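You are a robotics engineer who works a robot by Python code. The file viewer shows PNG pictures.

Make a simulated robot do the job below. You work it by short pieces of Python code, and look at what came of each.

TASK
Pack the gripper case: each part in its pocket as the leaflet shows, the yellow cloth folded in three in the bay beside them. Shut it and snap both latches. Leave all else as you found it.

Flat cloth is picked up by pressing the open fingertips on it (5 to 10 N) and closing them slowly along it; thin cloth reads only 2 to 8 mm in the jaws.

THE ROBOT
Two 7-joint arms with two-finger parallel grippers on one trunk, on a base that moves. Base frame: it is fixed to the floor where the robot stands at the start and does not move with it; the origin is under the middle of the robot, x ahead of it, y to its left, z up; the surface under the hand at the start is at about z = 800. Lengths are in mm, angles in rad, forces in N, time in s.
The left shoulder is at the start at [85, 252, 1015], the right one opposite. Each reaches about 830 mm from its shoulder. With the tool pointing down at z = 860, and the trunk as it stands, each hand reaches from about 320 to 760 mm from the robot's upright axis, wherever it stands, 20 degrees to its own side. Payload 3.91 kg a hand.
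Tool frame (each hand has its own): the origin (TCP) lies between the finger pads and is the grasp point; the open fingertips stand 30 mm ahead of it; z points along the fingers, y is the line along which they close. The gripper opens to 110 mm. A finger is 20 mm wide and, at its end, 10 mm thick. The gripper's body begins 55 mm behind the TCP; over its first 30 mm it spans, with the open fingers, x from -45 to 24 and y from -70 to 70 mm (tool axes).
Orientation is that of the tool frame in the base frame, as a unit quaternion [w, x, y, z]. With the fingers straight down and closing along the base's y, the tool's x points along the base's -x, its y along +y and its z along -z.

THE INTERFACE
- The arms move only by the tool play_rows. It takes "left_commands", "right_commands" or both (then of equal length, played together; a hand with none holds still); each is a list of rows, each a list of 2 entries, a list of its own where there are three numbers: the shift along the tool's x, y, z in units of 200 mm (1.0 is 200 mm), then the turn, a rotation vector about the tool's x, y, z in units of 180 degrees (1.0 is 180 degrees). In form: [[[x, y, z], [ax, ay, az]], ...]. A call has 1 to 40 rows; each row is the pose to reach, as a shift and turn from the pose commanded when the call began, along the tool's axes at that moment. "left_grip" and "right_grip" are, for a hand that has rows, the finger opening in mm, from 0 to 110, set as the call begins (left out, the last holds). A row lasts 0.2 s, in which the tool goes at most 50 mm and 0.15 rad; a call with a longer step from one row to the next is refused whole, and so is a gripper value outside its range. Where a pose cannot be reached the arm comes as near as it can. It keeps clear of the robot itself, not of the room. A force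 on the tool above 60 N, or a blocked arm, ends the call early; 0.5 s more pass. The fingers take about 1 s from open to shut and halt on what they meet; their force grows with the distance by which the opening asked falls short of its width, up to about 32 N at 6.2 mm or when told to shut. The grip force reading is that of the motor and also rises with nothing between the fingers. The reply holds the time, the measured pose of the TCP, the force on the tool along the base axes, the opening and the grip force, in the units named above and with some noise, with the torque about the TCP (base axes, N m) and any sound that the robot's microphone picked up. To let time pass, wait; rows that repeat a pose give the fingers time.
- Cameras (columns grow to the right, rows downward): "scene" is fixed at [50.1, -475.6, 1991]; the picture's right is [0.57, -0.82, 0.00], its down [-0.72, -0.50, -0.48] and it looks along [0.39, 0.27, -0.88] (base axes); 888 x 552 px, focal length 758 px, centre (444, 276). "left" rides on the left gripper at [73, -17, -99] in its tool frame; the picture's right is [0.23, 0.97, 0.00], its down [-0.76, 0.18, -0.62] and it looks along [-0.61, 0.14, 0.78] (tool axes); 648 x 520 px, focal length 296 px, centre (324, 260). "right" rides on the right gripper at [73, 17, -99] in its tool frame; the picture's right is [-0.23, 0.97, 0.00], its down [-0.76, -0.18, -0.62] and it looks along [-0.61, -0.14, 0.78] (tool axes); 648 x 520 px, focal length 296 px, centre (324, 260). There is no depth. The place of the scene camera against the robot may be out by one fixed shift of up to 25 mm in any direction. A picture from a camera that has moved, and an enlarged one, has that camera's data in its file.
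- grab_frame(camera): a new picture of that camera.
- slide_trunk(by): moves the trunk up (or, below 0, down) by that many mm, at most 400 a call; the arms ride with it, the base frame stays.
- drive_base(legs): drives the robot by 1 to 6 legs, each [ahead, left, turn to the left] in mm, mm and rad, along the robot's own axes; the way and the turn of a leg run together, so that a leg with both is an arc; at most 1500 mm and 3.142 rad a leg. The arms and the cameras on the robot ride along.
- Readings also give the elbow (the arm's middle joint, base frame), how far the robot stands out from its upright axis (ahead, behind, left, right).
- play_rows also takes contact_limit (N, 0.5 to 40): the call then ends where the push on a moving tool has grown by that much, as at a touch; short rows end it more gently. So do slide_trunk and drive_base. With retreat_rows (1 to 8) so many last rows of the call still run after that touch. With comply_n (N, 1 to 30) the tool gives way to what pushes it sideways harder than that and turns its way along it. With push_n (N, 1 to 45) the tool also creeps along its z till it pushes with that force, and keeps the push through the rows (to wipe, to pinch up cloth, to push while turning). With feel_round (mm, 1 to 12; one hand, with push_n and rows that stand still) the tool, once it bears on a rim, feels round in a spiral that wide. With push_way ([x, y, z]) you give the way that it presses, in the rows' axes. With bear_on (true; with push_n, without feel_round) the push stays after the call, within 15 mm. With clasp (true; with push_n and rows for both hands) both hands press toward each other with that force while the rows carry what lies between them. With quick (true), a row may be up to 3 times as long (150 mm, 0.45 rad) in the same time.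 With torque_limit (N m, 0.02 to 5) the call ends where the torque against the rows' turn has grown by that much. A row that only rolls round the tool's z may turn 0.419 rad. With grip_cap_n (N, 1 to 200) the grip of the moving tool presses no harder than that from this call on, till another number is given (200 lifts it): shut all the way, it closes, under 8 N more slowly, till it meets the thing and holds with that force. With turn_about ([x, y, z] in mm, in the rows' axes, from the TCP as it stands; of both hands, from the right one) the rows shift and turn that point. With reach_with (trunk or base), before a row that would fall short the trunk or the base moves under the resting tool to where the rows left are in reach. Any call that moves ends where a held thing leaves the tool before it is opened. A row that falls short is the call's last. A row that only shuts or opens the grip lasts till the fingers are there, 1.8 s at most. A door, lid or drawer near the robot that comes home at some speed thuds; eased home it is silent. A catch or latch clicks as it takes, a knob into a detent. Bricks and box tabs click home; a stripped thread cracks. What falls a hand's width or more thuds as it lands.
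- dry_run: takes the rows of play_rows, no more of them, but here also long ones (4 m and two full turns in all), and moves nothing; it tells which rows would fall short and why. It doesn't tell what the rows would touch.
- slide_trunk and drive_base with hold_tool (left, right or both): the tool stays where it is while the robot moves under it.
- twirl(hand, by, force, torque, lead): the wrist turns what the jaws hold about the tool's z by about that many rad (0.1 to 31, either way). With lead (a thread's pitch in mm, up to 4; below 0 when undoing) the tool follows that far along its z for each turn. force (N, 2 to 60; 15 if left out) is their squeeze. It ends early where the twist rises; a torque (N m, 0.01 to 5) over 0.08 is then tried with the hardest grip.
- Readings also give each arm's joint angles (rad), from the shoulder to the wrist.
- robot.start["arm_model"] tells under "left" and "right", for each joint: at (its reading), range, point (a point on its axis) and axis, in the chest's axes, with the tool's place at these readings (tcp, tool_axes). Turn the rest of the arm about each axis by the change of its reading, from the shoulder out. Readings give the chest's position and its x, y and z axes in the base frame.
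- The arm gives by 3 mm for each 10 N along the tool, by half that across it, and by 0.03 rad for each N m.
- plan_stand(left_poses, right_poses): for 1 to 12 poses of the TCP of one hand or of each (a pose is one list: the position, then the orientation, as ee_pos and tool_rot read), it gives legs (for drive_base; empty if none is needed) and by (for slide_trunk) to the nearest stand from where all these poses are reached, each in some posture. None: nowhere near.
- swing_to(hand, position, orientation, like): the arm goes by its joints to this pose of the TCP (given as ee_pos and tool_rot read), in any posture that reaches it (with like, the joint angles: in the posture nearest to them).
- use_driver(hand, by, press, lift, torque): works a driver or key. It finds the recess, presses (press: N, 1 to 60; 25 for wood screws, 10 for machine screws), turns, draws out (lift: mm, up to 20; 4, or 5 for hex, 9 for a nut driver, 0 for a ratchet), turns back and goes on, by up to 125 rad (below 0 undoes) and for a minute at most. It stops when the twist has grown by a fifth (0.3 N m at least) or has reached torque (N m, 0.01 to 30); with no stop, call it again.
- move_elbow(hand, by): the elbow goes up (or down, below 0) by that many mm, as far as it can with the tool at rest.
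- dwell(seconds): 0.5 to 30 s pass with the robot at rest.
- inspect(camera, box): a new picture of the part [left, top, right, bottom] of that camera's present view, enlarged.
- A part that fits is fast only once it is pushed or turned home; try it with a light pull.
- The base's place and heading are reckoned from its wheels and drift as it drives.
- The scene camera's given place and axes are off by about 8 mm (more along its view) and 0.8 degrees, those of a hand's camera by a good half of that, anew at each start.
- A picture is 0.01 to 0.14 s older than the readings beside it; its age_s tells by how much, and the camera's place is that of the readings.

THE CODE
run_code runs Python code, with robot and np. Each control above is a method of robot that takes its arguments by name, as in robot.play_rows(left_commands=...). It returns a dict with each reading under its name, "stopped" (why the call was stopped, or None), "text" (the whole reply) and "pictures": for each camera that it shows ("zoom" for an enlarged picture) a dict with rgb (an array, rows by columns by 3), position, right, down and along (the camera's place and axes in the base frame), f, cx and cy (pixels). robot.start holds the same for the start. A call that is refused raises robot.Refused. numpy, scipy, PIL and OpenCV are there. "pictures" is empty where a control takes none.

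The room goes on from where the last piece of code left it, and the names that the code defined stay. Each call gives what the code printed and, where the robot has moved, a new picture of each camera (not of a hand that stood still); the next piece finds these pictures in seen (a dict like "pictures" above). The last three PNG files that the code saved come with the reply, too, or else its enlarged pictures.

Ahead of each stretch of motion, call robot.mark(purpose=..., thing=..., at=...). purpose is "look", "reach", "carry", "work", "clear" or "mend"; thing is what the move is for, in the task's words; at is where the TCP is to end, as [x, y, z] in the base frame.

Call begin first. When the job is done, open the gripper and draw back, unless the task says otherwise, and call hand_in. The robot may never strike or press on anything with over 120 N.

Request:
begin()

```text
The code runs in /workdir/runs/start0.
time_s: 0.0
left_ee_pos: [510.4, 34.5, 1038.0]
left_tool_rot: [0.0, -0.001, 1.0, 0.0]
left_wrist_force: [0.0, 0.6, -0.5]
left_torque: [0.03, -0.02, 0.0]
left_finger_gap: 109.9
left_finger_force: 0.0
left_joint angles: [2.423, 0.216, -1.246, 1.429, -1.374, 1.969, -1.85]
left_elbow: [404.9, 292.9, 1103.0]
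right_ee_pos: [407.8, -392.9, 1016.7]
right_tool_rot: [0.001, 0.0, 1.0, 0.0]
right_wrist_force: [0.1, -0.4, 0.5]
right_torque: [0.01, 0.0, -0.01]
right_finger_gap: 110.1
right_finger_force: 0.1
right_joint angles: [0.471, 2.072, 0.44, 1.984, 2.135, -1.602, 0.571]
right_elbow: [133.5, -538.5, 1180.8]
trunk travel left (down, up): [-275.0, 239.0]
robot x, y, heading: [1.0, 0.7, -0.003]
stands out: [555.0, 319.0, 369.0, 618.0]
chest position: [69.3, 1.2, 1026.6]
chest axes: [[0.82, 0.0, -0.5723], [0.0, 1.0, 0.0], [0.5723, 0.0, 0.82]]
at 0 s; pictures: scene, right, left
```

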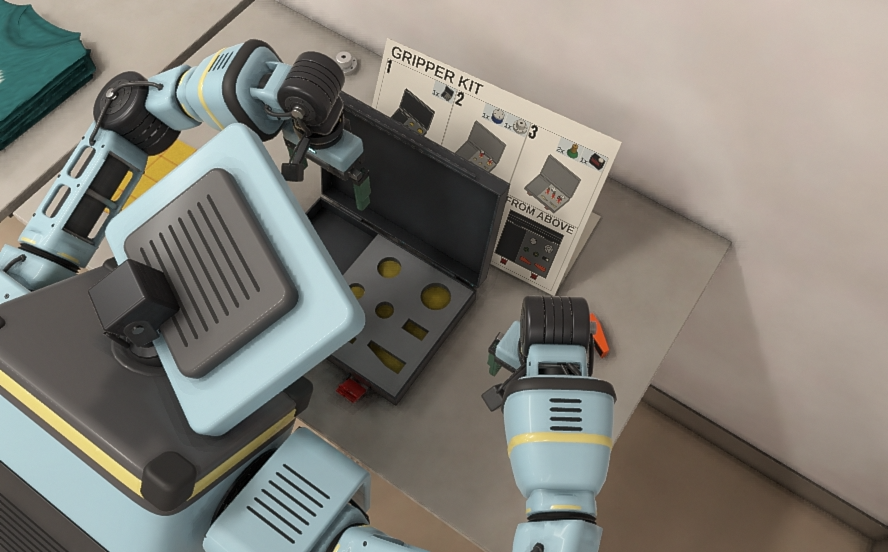

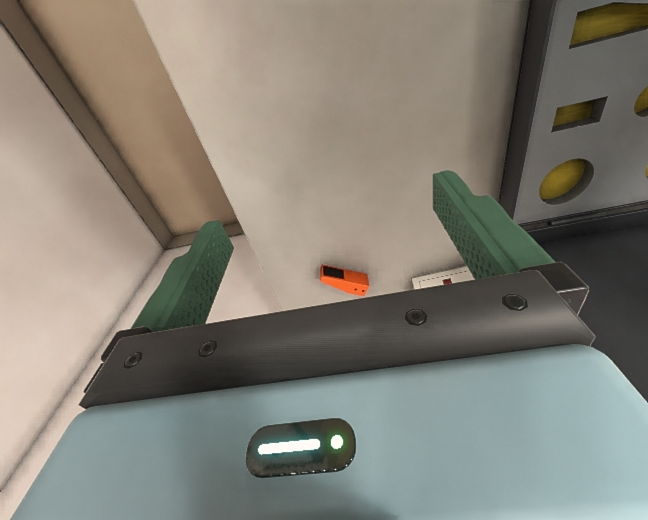

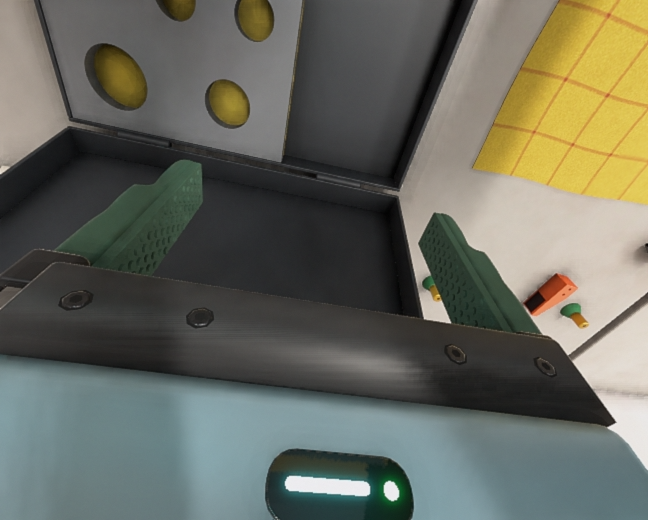

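```python
from PIL import Image
import numpy as np, json
print(robot.start.keys())
print(json.dumps(robot.start['arm_model'],default=str))
for k,v in robot.start['pictures'].items():
    print(k,{a:b for a,b in v.items() if a!='rgb'})
r=robot.inspect(camera='scene',box=[370,30,520,180]); Image.fromarray(r['pictures']['zoom']['rgb']).save('a.png')
print(r['text']); print({a:b for a,b in r['pictures']['zoom'].items() if a!='rgb'}, r['pictures']['zoom']['rgb'].shape)
r=robot.inspect(camera='scene',box=[480,110,630,230]); Image.fromarray(r['pictures']['zoom']['rgb']).save('b.png')
r=robot.inspect(camera='scene',box=[480,190,600,300]); Image.fromarray(r['pictures']['zoom']['rgb']).save('c.png')
```

```text
dict_keys(['stopped', 'text', 'time_s', 'left_ee_pos', 'left_tool_rot', 'left_wrist_force', 'left_torque', 'left_finger_gap', 'left_finger_force', 'left_joint angles', 'left_elbow', 'right_ee_pos', 'right_tool_rot', 'right_wrist_force', 'right_torque', 'right_finger_gap', 'right_finger_force', 'right_joint angles', 'right_elbow', 'trunk travel left (down, up)', 'robot x, y, heading', 'stands out', 'chest position', 'chest axes', 'pictures', 'arm_model'])
{"left": {"at": [2.42269, 0.21625, -1.24686, 1.42873, -1.37323, 1.96856, -1.84987], "range": [[-1.15192, 2.96706], [-0.40143, 2.56563], [-2.56563, 2.56563], [0.03491, 2.51327], [-2.86234, 2.86234], [-2.00713, 2.00713], [-3.00197, 3.00197]], "point": [[20.0, 182.0, 0.0], [20.0, 252.0, 0.0], [84.2, 273.4, 73.4], [230.9, 295.6, 255.5], [249.1, 218.8, 321.3], [246.3, 33.7, 418.0], [277.8, 33.7, 373.0]], "axis": [[0.0, -1.0, 0.0], [-0.7525, 0.0, 0.6586], [-0.6432, -0.2145, -0.735], [0.7584, -0.3109, -0.5729], [0.0134, 0.8862, -0.4631], [0.7879, 0.2758, 0.5506], [-0.5728, 0.0, 0.8197]], "slides": [false, false, false, false, false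, false, false], "tcp": [355.2, 33.7, 262.3], "tool_axes": [[-0.8197, -0.0003, -0.5728], [-0.0003, 1.0, -0.0002], [0.5728, 0.0, -0.8197]]}, "right": {"at": [0.47054, 2.07136, 0.44017, 1.98531, 2.13384, -1.60291, 0.57125], "range": [[-1.15192, 2.96706], [-0.40143, 2.56563], [-2.56563, 2.56563], [0.03491, 2.51327], [-2.86234, 2.86234], [-2.00713, 2.00713], [-3.00197, 3.00197]], "point": [[20.0, -182.0, 0.0], [20.0, -252.0, 0.0], [-1.7, -339.6, 42.7], [-33.3, -537.8, 164.7], [34.3, -506.3, 235.4], [174.4, -393.4, 341.5], [205.9, -393.4, 296.4]], "axis": [[0.0, -1.0, 0.0], [-0.8913, 0.0, -0.4534], [-0.2176, -0.8773, 0.4278], [-0.7397, 0.4342, 0.5142], [0.6705, 0.5405, 0.5082], [0.4432, -0.8412, 0.3099], [0.5731, 0.0, -0.8195]], "slides": [false, false, false, false, false, false, false], "tcp": [283.3, -393.4, 185.8], "tool_axes": [[-0.8195, -0.0001, -0.5731], [-0.0001, 1.0, -0.0001], [0.5731, 0.0, -0.8195]]}}
scene {'position': array([  50.1, -475.6, 1991. ]), 'right': array([ 0.5716, -0.8206,  0.    ]), 'down': array([-0.7208, -0.5021, -0.4778]), 'along': array([ 0.3921,  0.2731, -0.8785]), 'f': 758.3, 'cx': 444.0, 'cy': 276.0, 'age_s': 0.096}
right {'position': array([ 333.2, -374.8, 1115.6]), 'right': array([0.2276, 0.9738, 0.001 ]), 'down': array([ 0.7608, -0.1785,  0.6239]), 'along': array([ 0.6078, -0.1413, -0.7815]), 'f': 295.9, 'cx': 324.0, 'cy': 260.0, 'age_s': 0.037}
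left {'position': array([ 437.,   16., 1135.]), 'right': array([-2.274e-01,  9.738e-01,  1.000e-04]), 'down': array([0.7619, 0.1779, 0.6229]), 'along': array([ 0.6065,  0.1417, -0.7823]), 'f': 295.9, 'cx': 324.0, 'cy': 260.0, 'age_s': 0.022}
3.68 times; it has an f, cx and cy of its own
{'position': array([  50.1, -475.6, 1991. ]), 'right': array([ 0.5716, -0.8206,  0.    ]), 'down': array([-0.7208, -0.5021, -0.4778]), 'along': array([ 0.3921,  0.2731, -0.8785]), 'f': 2790.6, 'cx': 440.3, 'cy': 905.3, 'age_s': 0.096} (552, 888, 3)
at 0 s; pictures: a.png, b.png, c.png
```

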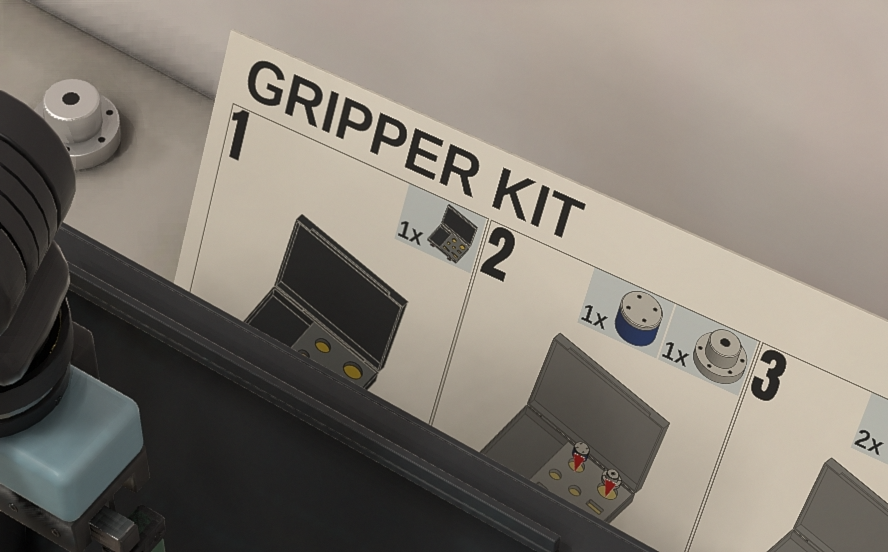

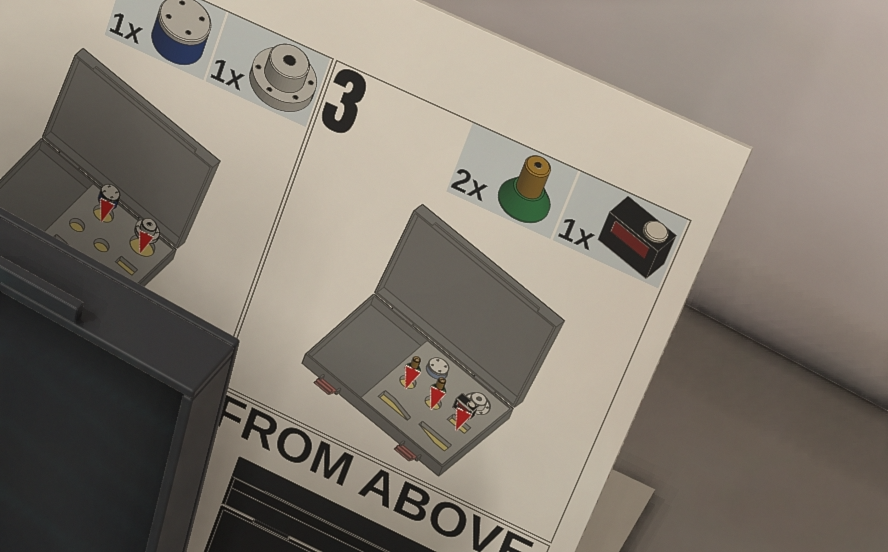

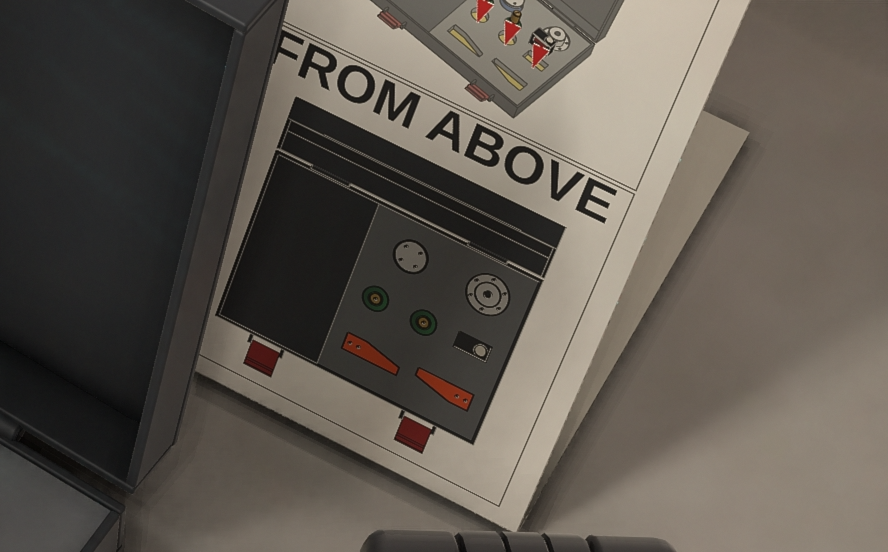

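```python
import cv2
from scipy.spatial.transform import Rotation as Rot
def zoom(cam,box,name):
    r=robot.inspect(camera=cam,box=box); p=r['pictures']['zoom']; Image.fromarray(p['rgb']).save(name); return p
def ray(p,u,v):
    d=np.array(p['along'])+(u-p['cx'])/p['f']*np.array(p['right'])+(v-p['cy'])/p['f']*np.array(p['down']); return d/np.linalg.norm(d)
def onz(p,u,v,z):
    d=ray(p,u,v); o=np.array(p['position']); return o+d*(z-o[2])/d[2]
def proj(p,X):
    d=np.array(X,float)-np.array(p['position']); w=d@np.array(p['along'])
    return np.stack([p['cx']+p['f']*(d@np.array(p['right']))/w, p['cy']+p['f']*(d@np.array(p['down']))/w],-1)
def tri(obs):
    A=np.zeros((3,3));b=np.zeros(3)
    for p,u,v in obs:
        d=ray(p,u,v);M=np.eye(3)-np.outer(d,d);A+=M;b+=M@np.array(p['position'])
    X=np.linalg.solve(A,b); return X,[np.round(proj(p,X)-[u,v],1) for p,u,v in obs]
z1=zoom('scene',[490,205,570,290],'a.png')
z2=zoom('left',[400,220,648,420],'b.png')
z3=zoom('scene',[290,190,500,420],'c.png')
```

```text
at 0 s; pictures: a.png, b.png, c.png
```

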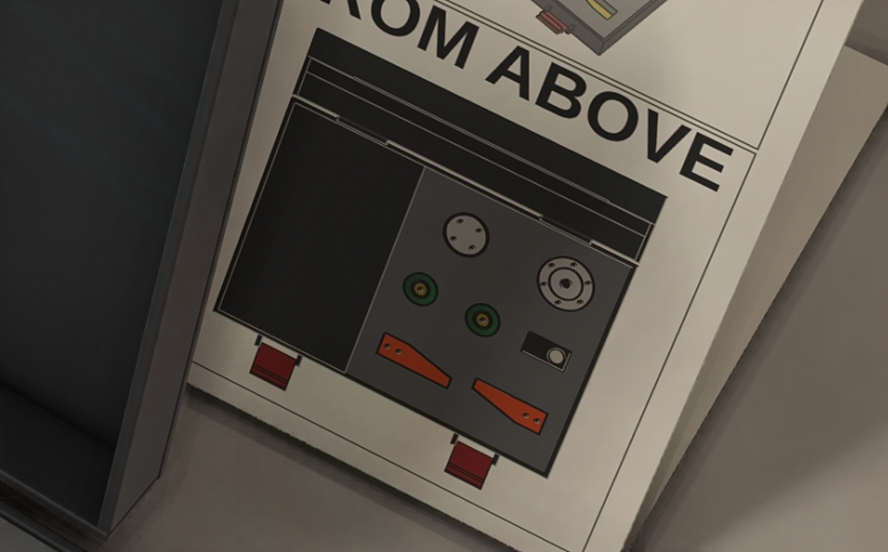

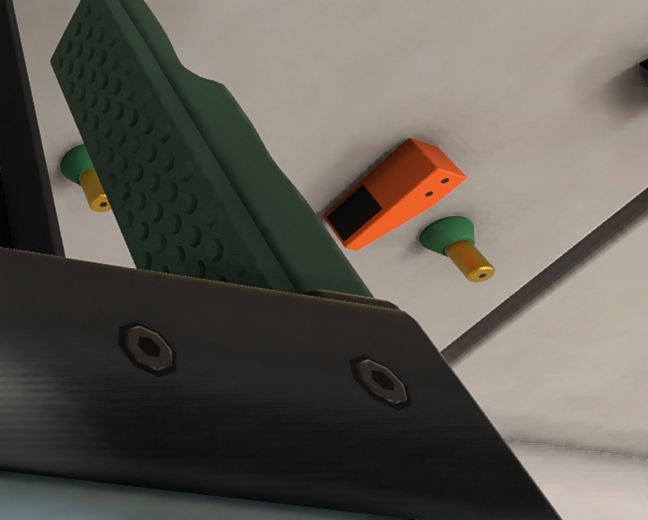

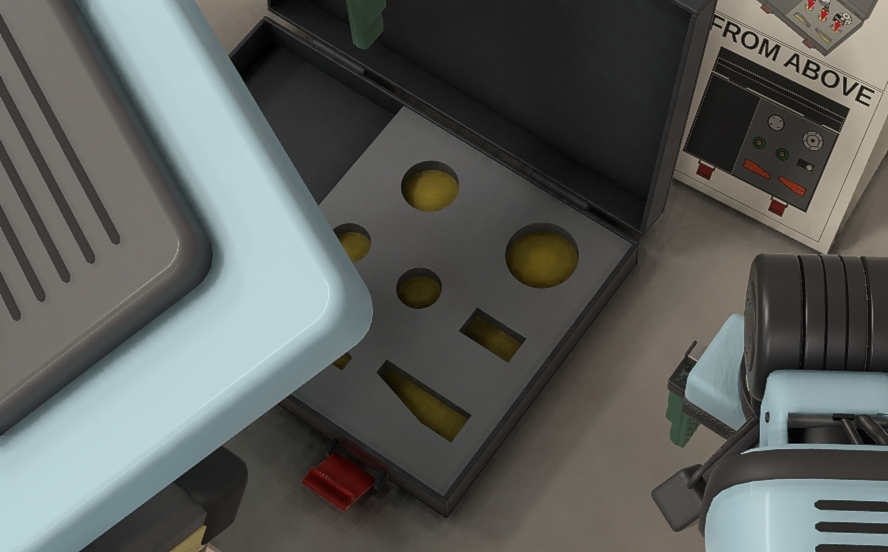

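```python
def ortho(p,z,xr,yr,s=1.0,name=None,grid=50):
    # picture: up = +x, left = +y
    xs=np.arange(xr[1],xr[0],-1/s); ys=np.arange(yr[1],yr[0],-1/s)
    X,Y=np.meshgrid(xs,ys,indexing='ij'); P=np.stack([X,Y,np.full_like(X,z)],-1)
    uv=proj(p,P).astype(np.float32)
    w=(P-np.array(p['position']))@np.array(p['along']); uv[w<=0]=-10
    im=cv2.remap(np.ascontiguousarray(p['rgb']),uv[...,0]-0.5,uv[...,1]-0.5,cv2.INTER_CUBIC)
    if grid:
        ov=im.copy()
        for x in range(int(np.ceil(xr[0]/grid))*grid,int(xr[1])+1,grid):
            r=int(round((xr[1]-x)*s)); cv2.line(ov,(0,r),(im.shape[1],r),(0,255,255),1)
        for y in range(int(np.ceil(yr[0]/grid))*grid,int(yr[1])+1,grid):
            c=int(round((yr[1]-y)*s)); cv2.line(ov,(c,0),(c,im.shape[0]),(0,255,255),1)
        im=cv2.addWeighted(ov,0.3,im,0.7,0)
        for x in range(int(np.ceil(xr[0]/grid))*grid,int(xr[1])+1,grid):
            r=int(round((xr[1]-x)*s)); cv2.putText(im,str(x),(2,r-2),0,0.4,(255,255,0),1)
        for y in range(int(np.ceil(yr[0]/grid))*grid,int(yr[1])+1,grid):
            c=int(round((yr[1]-y)*s)); cv2.putText(im,str(y),(c+2,12),0,0.4,(255,255,0),1)
    if name: Image.fromarray(im).save(name)
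    return im
S0=robot.start['pictures']
ortho(S0['scene'],800,(150,1000),(-650,800),0.9,'a.png',100)
ortho(S0['left'],800,(150,1000),(-650,800),0.9,'b.png',100)
ortho(S0['right'],800,(150,1000),(-650,800),0.9,'c.png',100)
```

```text
at 0 s; pictures: a.png, b.png, c.png
```

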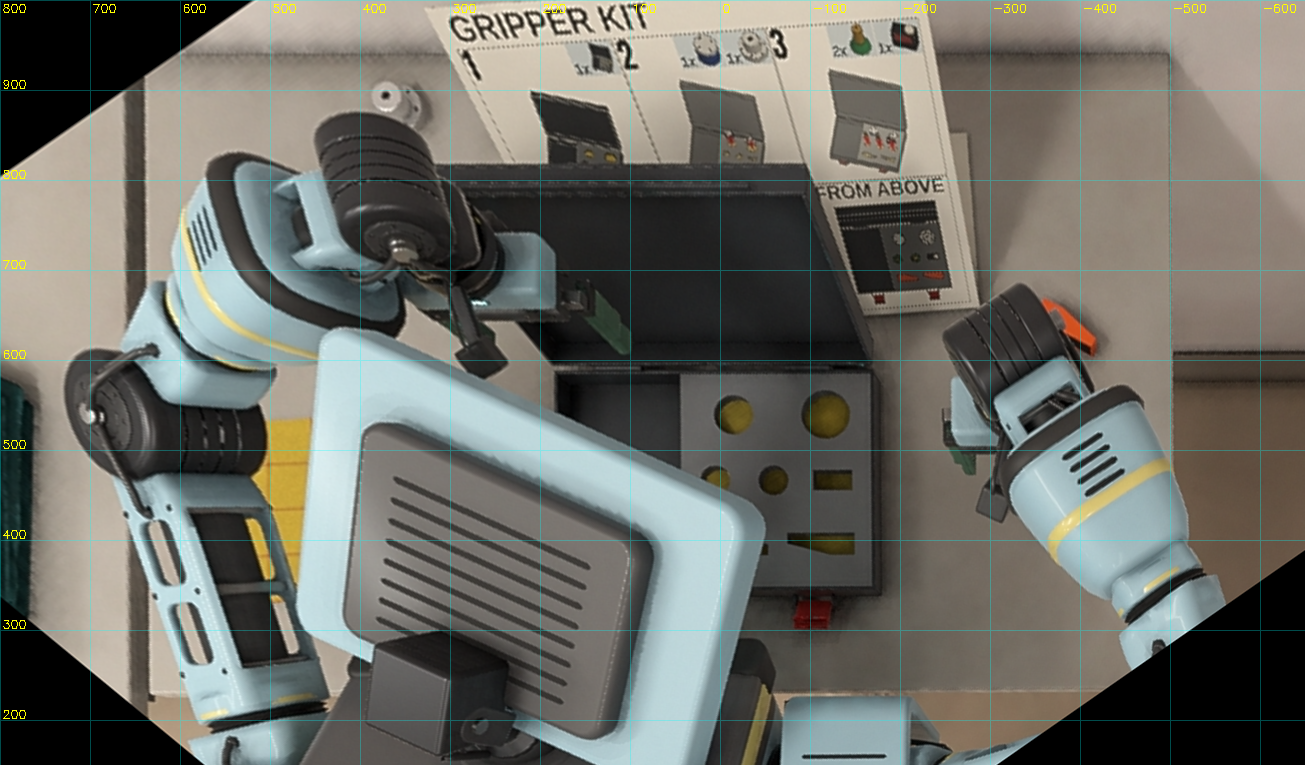

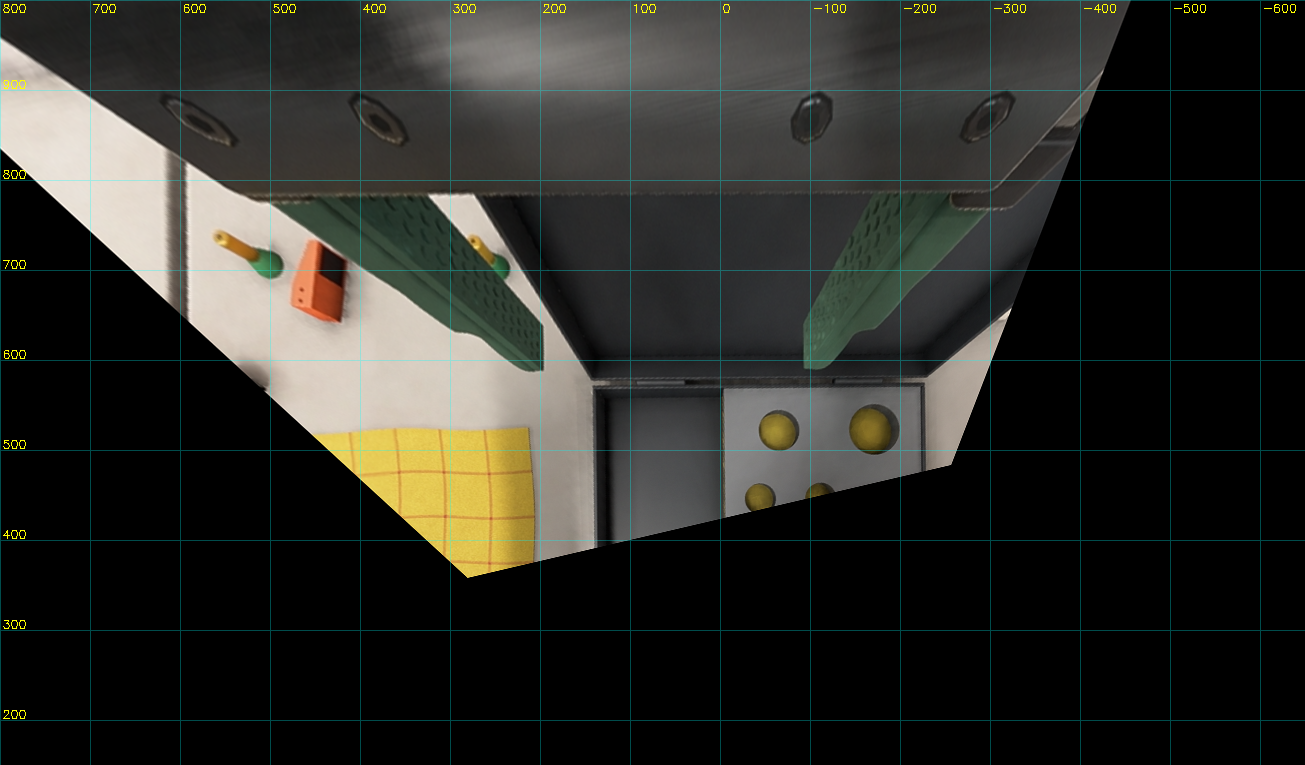

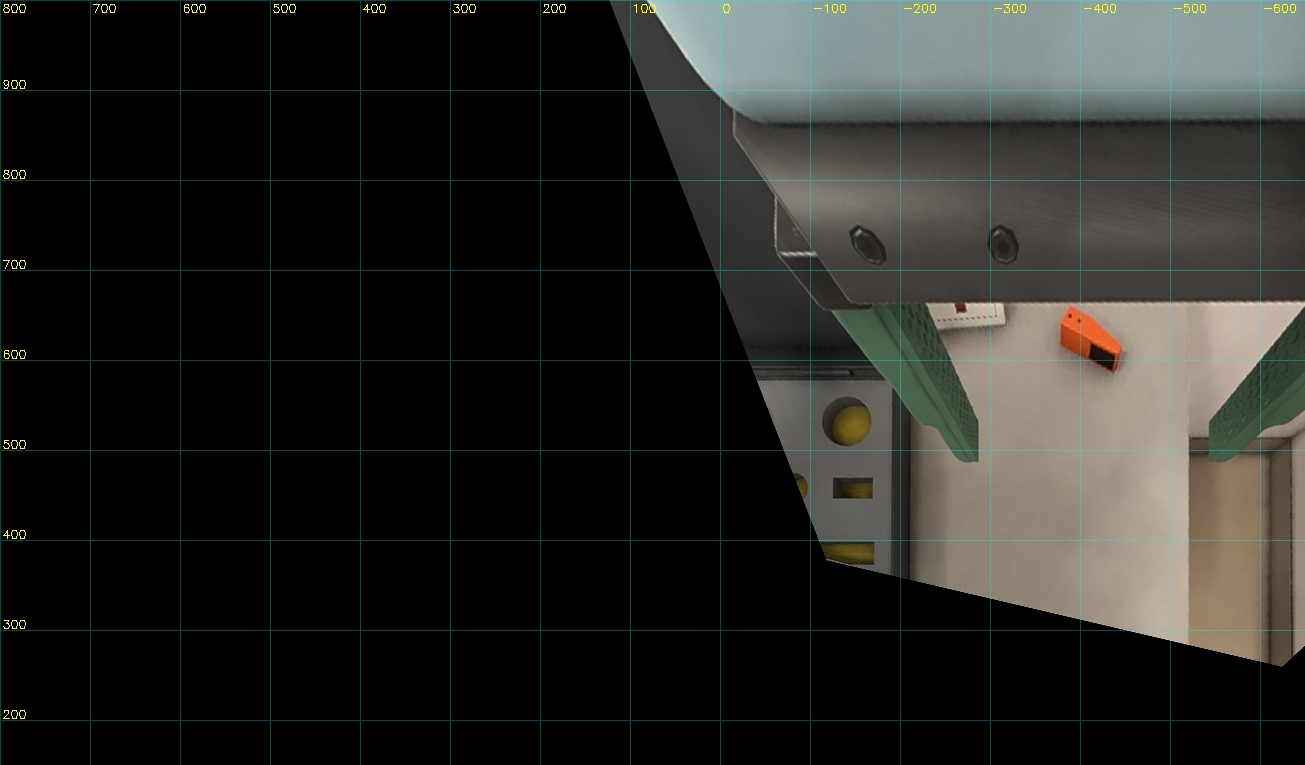

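```python
zl=zoom('left',[20,0,320,240],'a.png')
zr=zoom('right',[448,0,648,260],'b.png')
zl2=zoom('left',[260,0,520,240],'c.png')
```

```text
at 0 s; pictures: a.png, b.png, c.png
```

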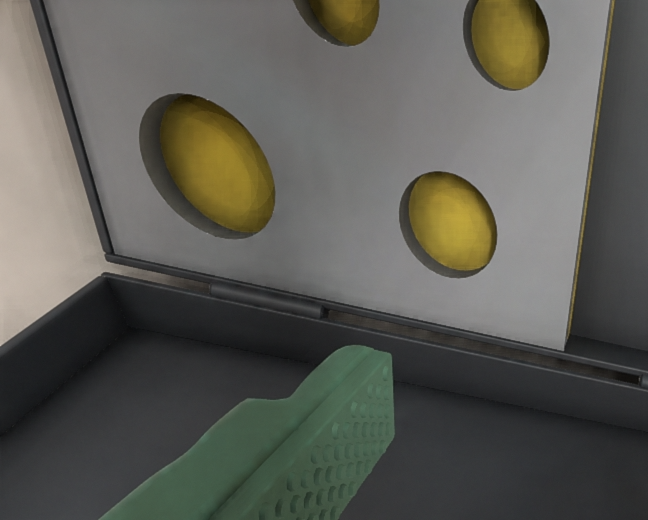

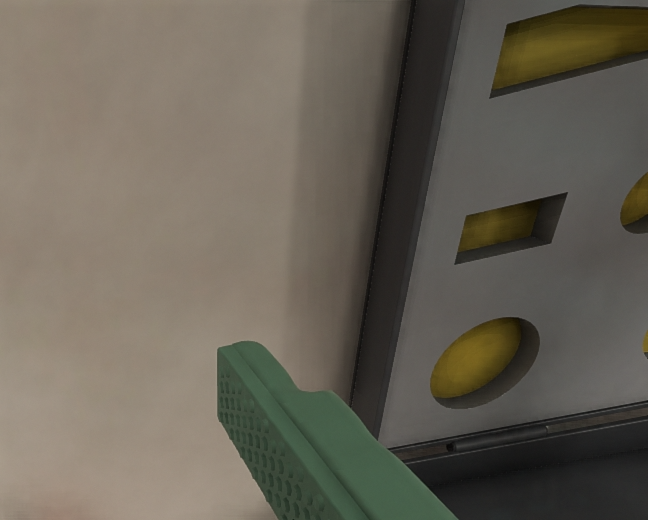

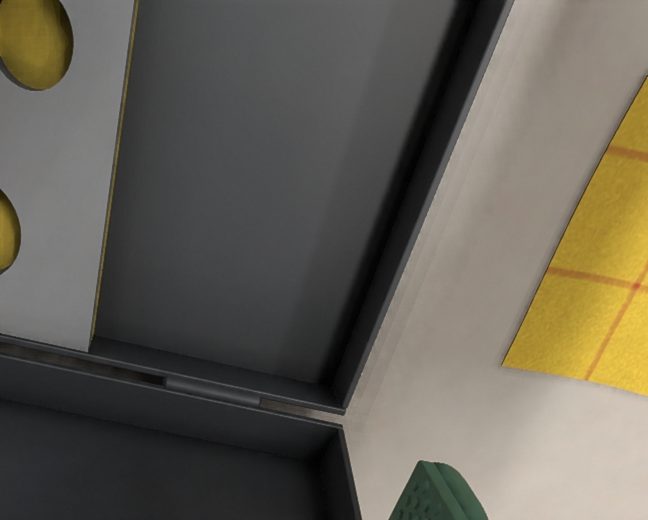

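```python
def fitcirc(P):
    P=np.array(P)[:,:2];A=np.c_[2*P,np.ones(len(P))];c=np.linalg.lstsq(A,(P**2).sum(1),rcond=None)[0];r=np.sqrt(c[2]+c[0]**2+c[1]**2)
    return np.round([c[0],c[1],r,np.std(np.linalg.norm(P-c[:2],axis=1))],1)
L=[(139,138),(180,94),(230,115),(275,200),(237,238),(180,212)]
R_=[(430,385),(455,408),(510,387),(539,342),(511,317),(460,339)]
for z in (815,820,825,830,835,840):
    print(z,fitcirc([onz(zl,u,v,z) for u,v in L]),fitcirc([onz(zr,u,v,z) for u,v in R_]))
print(tri([(zl,112,253),(zr,387,448)]))
print(onz(z3,542,256,828), onz(z3,430,186,828))
```

```text
815 [ 5.192e+02 -1.625e+02  2.640e+01  5.000e-01] [ 522.6 -151.6   25.5    0.7]
820 [ 5.179e+02 -1.597e+02  2.600e+01  4.000e-01] [ 519.4 -155.3   25.1    0.7]
825 [ 5.166e+02 -1.569e+02  2.550e+01  4.000e-01] [ 516.3 -159.    24.7    0.7]
830 [ 5.153e+02 -1.541e+02  2.510e+01  4.000e-01] [ 513.1 -162.7   24.3    0.7]
835 [ 5.141e+02 -1.513e+02  2.470e+01  4.000e-01] [ 510.  -166.5   23.8    0.7]
840 [ 5.128e+02 -1.485e+02  2.430e+01  4.000e-01] [ 506.8 -170.2   23.4    0.6]
(array([ 557.4118535 , -201.66395768,  828.99173774]), [array([ 1.3, -3.7]), array([-0.4,  3. ])])
[ 527.94107112 -125.66064862  828.        ] [528.07188691 -25.30533666 828.        ]
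at 0 s; pictures: none, as the robot has not moved
```

```python
za=zoom('scene',[60,20,380,280],'a.png')
zb=zoom('left',[560,200,648,290],'b.png')
zc=zoom('scene',[300,35,375,90],'c.png')
q=[0,0,1,0]
for P in ([[870,312,840,*q]],[[870,312,840,*q],[517,-158,860,*q]],[[700,500,840,*q]],[[517,-158,860,*q]],[[700,500,840,*q],[450,-100,860,*q]]):
    try:
        r=robot.plan_stand(left_poses=P); print(P, r['text'] if r else None)
    except Exception as e: print(e)
```

```text
[[870, 312, 840, 0, 0, 1, 0]] legs: [[150.0, 75.0, 0.0], [0.0, 0.0, -0.262]]
by: 100.0
[[870, 312, 840, 0, 0, 1, 0], [517, -158, 860, 0, 0, 1, 0]] legs: [[150.0, 0.0, 0.0], [0.0, 0.0, -0.262]]
by: 100.0
[[700, 500, 840, 0, 0, 1, 0]] legs: [[150.0, 75.0, 0.0]]
by: 0.0
[[517, -158, 860, 0, 0, 1, 0]] legs: [[75.0, -75.0, 0.0]]
by: 0.0
[[700, 500, 840, 0, 0, 1, 0], [450, -100, 860, 0, 0, 1, 0]] legs: [[150.0, 0.0, 0.0]]
by: 0.0
at 0 s; pictures: scene, a.png, b.png, c.png
```

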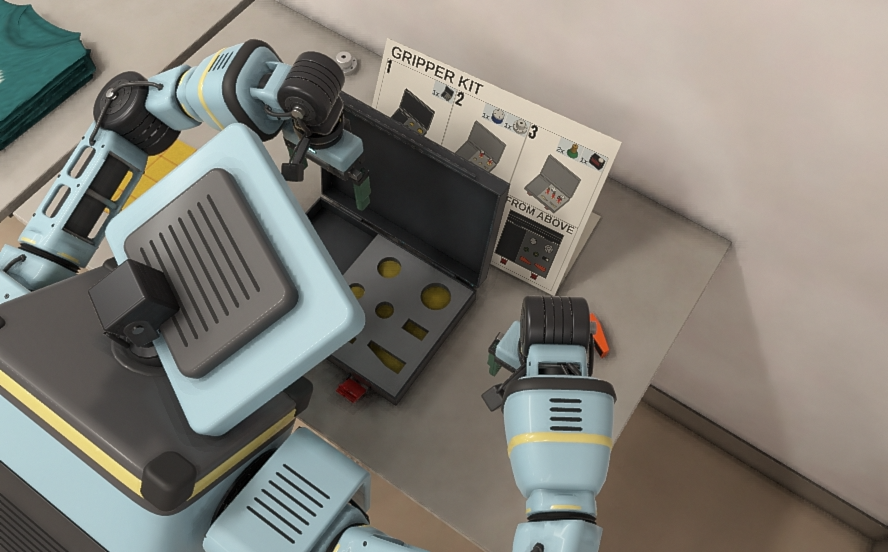

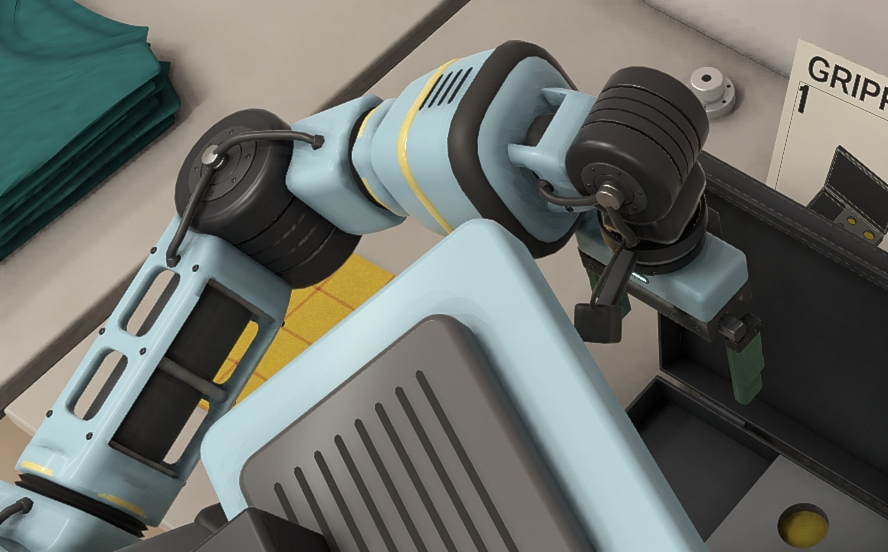

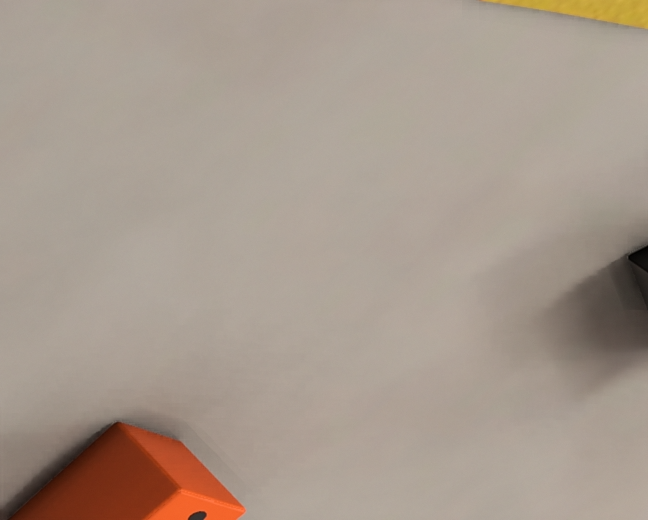

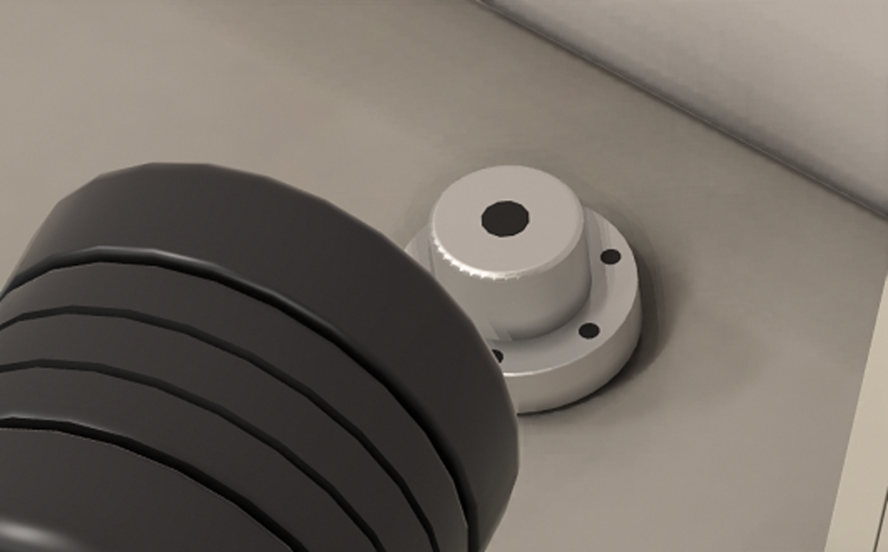

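```python
from scipy.spatial.transform import Slerp
ST=dict(robot.start)
def upd(r):
    for k,v in r.items():
        if k not in('pictures',): ST[k]=v
    return r
def q2R(q): return Rot.from_quat([q[1],q[2],q[3],q[0]])
def R2q(R): x,y,z,w=R.as_quat(); return [float(w),float(x),float(y),float(z)]
def pose(h): return np.array(ST[h+'_ee_pos'],float), q2R(ST[h+'_tool_rot'])
DOWN=q2R([0,0,1,0])
def ori(yaw=0,pitch=0,roll=0):
    # yaw about base z (deg); pitch>0: fingers point forward (along the yawed x); roll>0: fingers point to the yawed left
    return Rot.from_euler('z',yaw,degrees=True)*Rot.from_euler('y',-pitch,degrees=True)*Rot.from_euler('x',roll,degrees=True)*DOWN
def path(p0,R0,wps,step=42,astep=0.125,rad=40,ease=True,n=None):
    # dense polyline with rounded corners, timed by the slower of shift and turn
    Ps=[np.array(p0,float)];Rs=[R0]
    for w in wps:
        Ps.append(np.array(w[0],float)); Rs.append(w[1] if len(w)>1 and w[1] is not None else Rs[-1])
    seg=[max(np.linalg.norm(Ps[i+1]-Ps[i])/step,(Rs[i+1]*Rs[i].inv()).magnitude()/astep,1e-3) for i in range(len(Ps)-1)]
    T=np.r_[0,np.cumsum(seg)]
    sl=Slerp(T,Rot.concatenate(Rs))
    def lin(t): return np.array([np.interp(t,T,[P[k] for P in Ps]) for k in range(3)])
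    def pos(t):
        for i in range(1,len(Ps)-1):
            d0=np.linalg.norm(Ps[i]-Ps[i-1]);d1=np.linalg.norm(Ps[i+1]-Ps[i])
            if min(d0,d1)<1e-6: continue
            r=min(rad,d0*0.45,d1*0.45); ta=T[i]-seg[i-1]*r/d0; tb=T[i]+seg[i]*r/d1
            if ta<t<tb:
                s=(t-ta)/(tb-ta); return (1-s)**2*lin(ta)+2*s*(1-s)*Ps[i]+s*s*lin(tb)
        return lin(t)
    tot=T[-1]
    if n is None: n=max(1,int(np.ceil(tot+(2 if ease else 0))))
    if ease and n>=3:
        k=np.arange(n)+0.5; w=np.minimum(1,np.minimum(k,n-k)/2.0); s=np.cumsum(w)/w.sum()
    else: s=np.arange(1,n+1)/n
    return [(pos(x*tot),sl(min(x*tot,tot))) for x in s]
def torows(p0,R0,poses):
    return [[[float(a) for a in R0.inv().apply(p-p0)/200],[float(a) for a in (R0.inv()*R).as_rotvec()/np.pi]] for p,R in poses]
def show(r,hs=('left','right')):
    print('t',r['time_s'],'stopped',r['stopped'])
    for h in hs:
        p,R=np.array(r[h+'_ee_pos']),q2R(r[h+'_tool_rot'])
        e=(R*DOWN.inv()).as_euler('ZYX',degrees=True)
        print(h,p,'ypr',np.round([e[0],-e[1],e[2]],1),'F',r[h+'_wrist_force'],'T',r[h+'_torque'],'gap',r[h+'_finger_gap'],r[h+'_finger_force'],'elb',r[h+'_elbow'],'q',r[h+'_joint angles'])
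    for l in r['text'].split('\n'):
        if not any(l.startswith(x) for x in('left_','right_','time_s','chest','stands','trunk travel','robot x')): print('  >',l)
def go(h,wps,grip=None,step=42,astep=0.125,rad=40,ease=True,hold=0,dry=False,quiet=False,**kw):
    p0,R0=pose(h); ps=path(p0,R0,wps,step,astep,rad,ease); ps+= [ps[-1]]*hold
    a={h+'_commands':torows(p0,R0,ps)}
    if dry:
        r=robot.dry_run(**a); print(len(ps),'rows:',r['text']); return r
    if grip is not None: a[h+'_grip']=grip
    r=upd(robot.play_rows(**a,**kw))
    if not quiet: show(r,(h,))
    return r
def go2(wl,wr,gl=None,gr=None,step=42,astep=0.125,rad=40,hold=0,dry=False,**kw):
    pl,Rl=pose('left');pr,Rr=pose('right')
    n=max(len(path(pl,Rl,wl,step,astep,rad)),len(path(pr,Rr,wr,step,astep,rad)))
    A=path(pl,Rl,wl,step,astep,rad,n=n);B=path(pr,Rr,wr,step,astep,rad,n=n);A+=[A[-1]]*hold;B+=[B[-1]]*hold
    a=dict(left_commands=torows(pl,Rl,A),right_commands=torows(pr,Rr,B))
    if dry:
        r=robot.dry_run(**a); print(n,'rows:',r['text']); return r
    if gl is not None:a['left_grip']=gl
    if gr is not None:a['right_grip']=gr
    r=upd(robot.play_rows(**a,**kw)); show(r); return r
print(ori(0,15).apply([0,0,1]), ori(0,0,15).apply([0,0,1]))
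r=go('left',[([500,150,1045],ori(0,3)),([560,340,1030],ori(0,12))],dry=True)
```

```text
[ 0.25881905  0.         -0.96592583] [ 0.          0.25881905 -0.96592583]
10 rows: every row is in reach
at 0 s; pictures: scene
```

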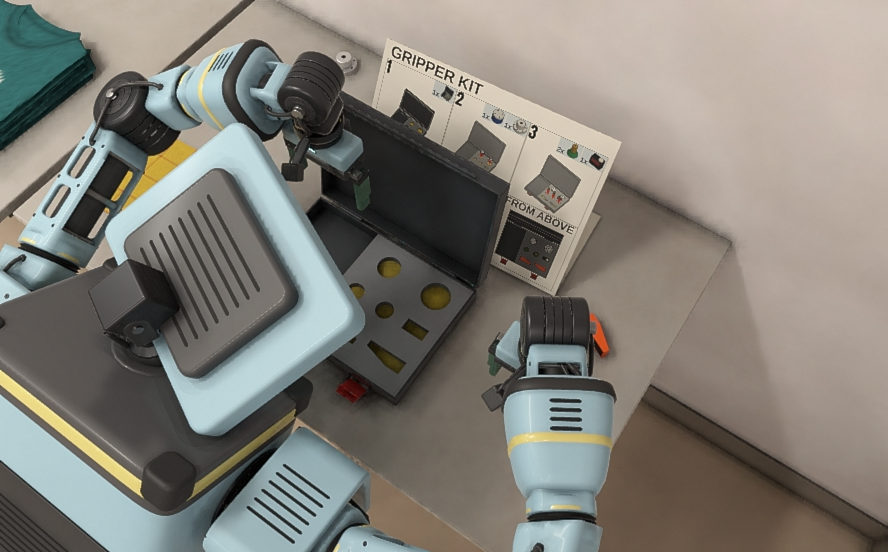

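```python
robot.mark(purpose='reach',thing='parts beside the case',at=[560,340,1030])
r=go('left',[([505,190,1040],ori(0,4)),([560,340,1030],ori(0,12))])
```

```text
t 2.4 stopped None
left [ 558.8  340.7 1031.3] ypr [-0.3 11.9  0. ] F [0.1, 0.8, 0.8] T [0.0, 0.0, -0.01] gap 109.9 0.1 elb [288.1, 503.6, 1097.7] q [2.557, 0.948, -1.491, 1.606, -1.461, 1.784, -2.475]
  > left joints allow a turn about the tool's z of: [0.524, -5.411]
at 2 s; pictures: scene, left
```

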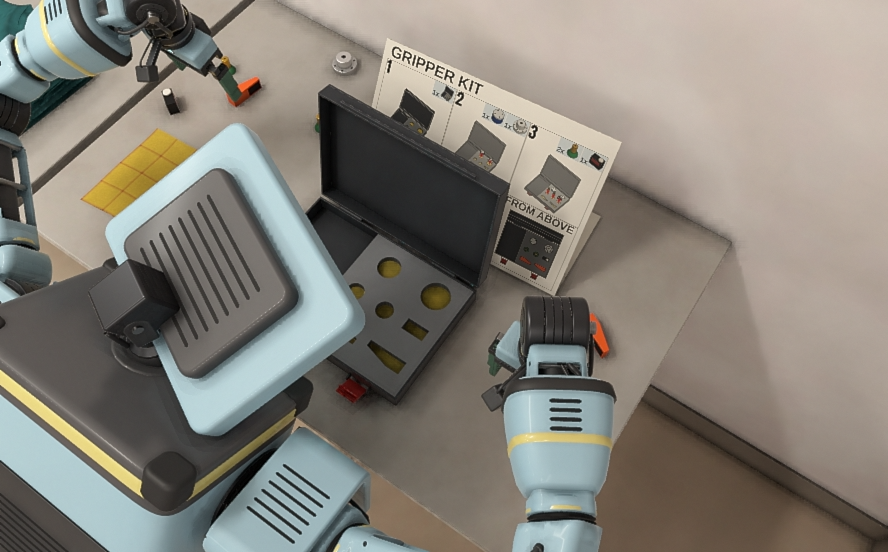

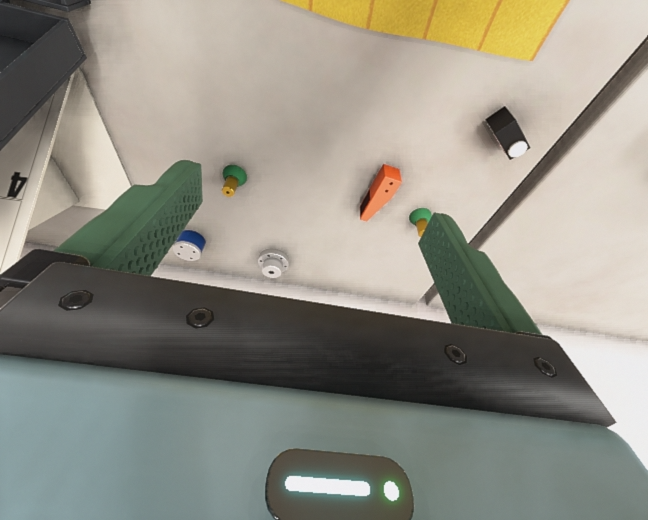

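```python
S1={k:v for k,v in seen.items()}
za=zoom('left',[150,140,330,290],'a.png')
zb=zoom('left',[340,90,560,260],'b.png')
zc=zoom('left',[0,0,200,280],'c.png')
```

```text
at 2 s; pictures: a.png, b.png, c.png
```

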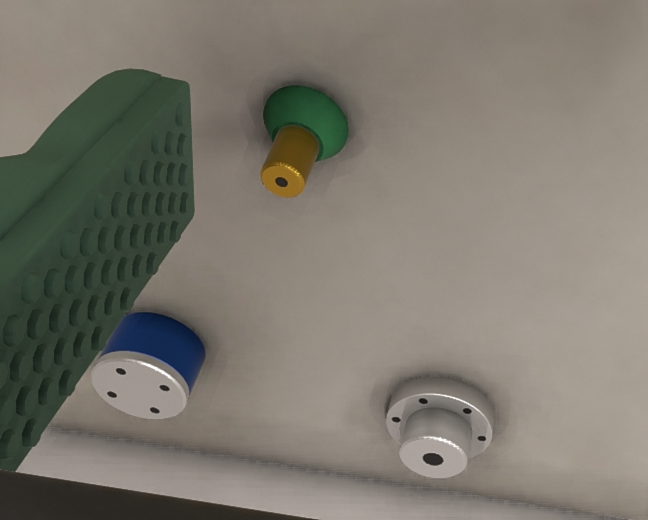

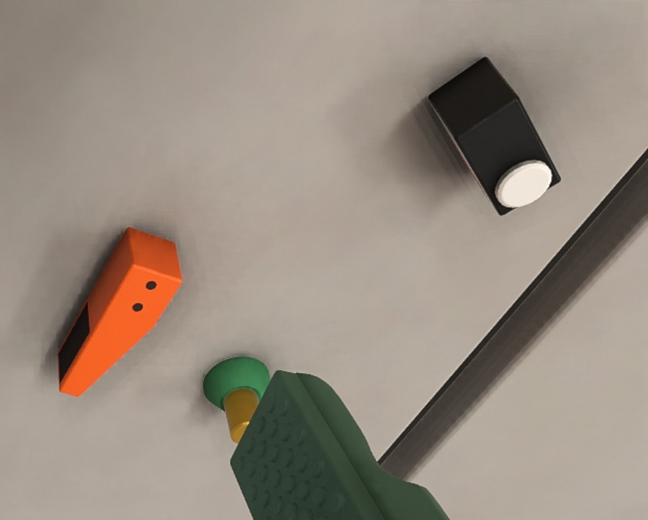

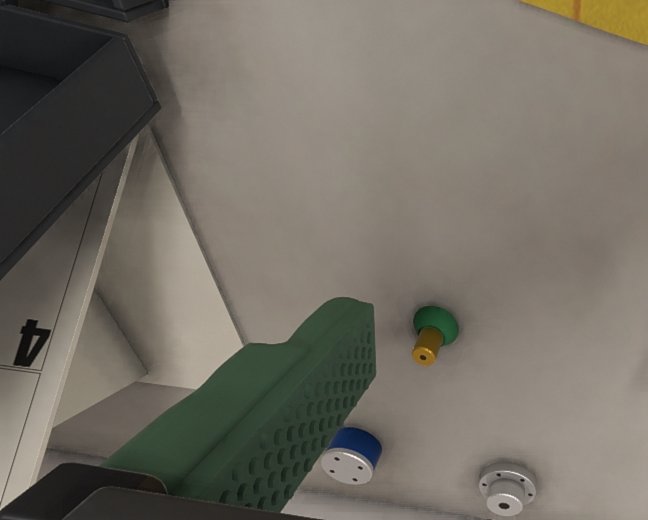

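```python
ortho(S1['left'],800,(400,950),(0,650),1.5,'a.png',50)
ortho(S1['scene'],800,(200,950),(0,700),1.2,'b.png',50)
zs=zoom('scene',[140,40,370,150],'c.png')
```

```text
at 2 s; pictures: a.png, b.png, c.png
```

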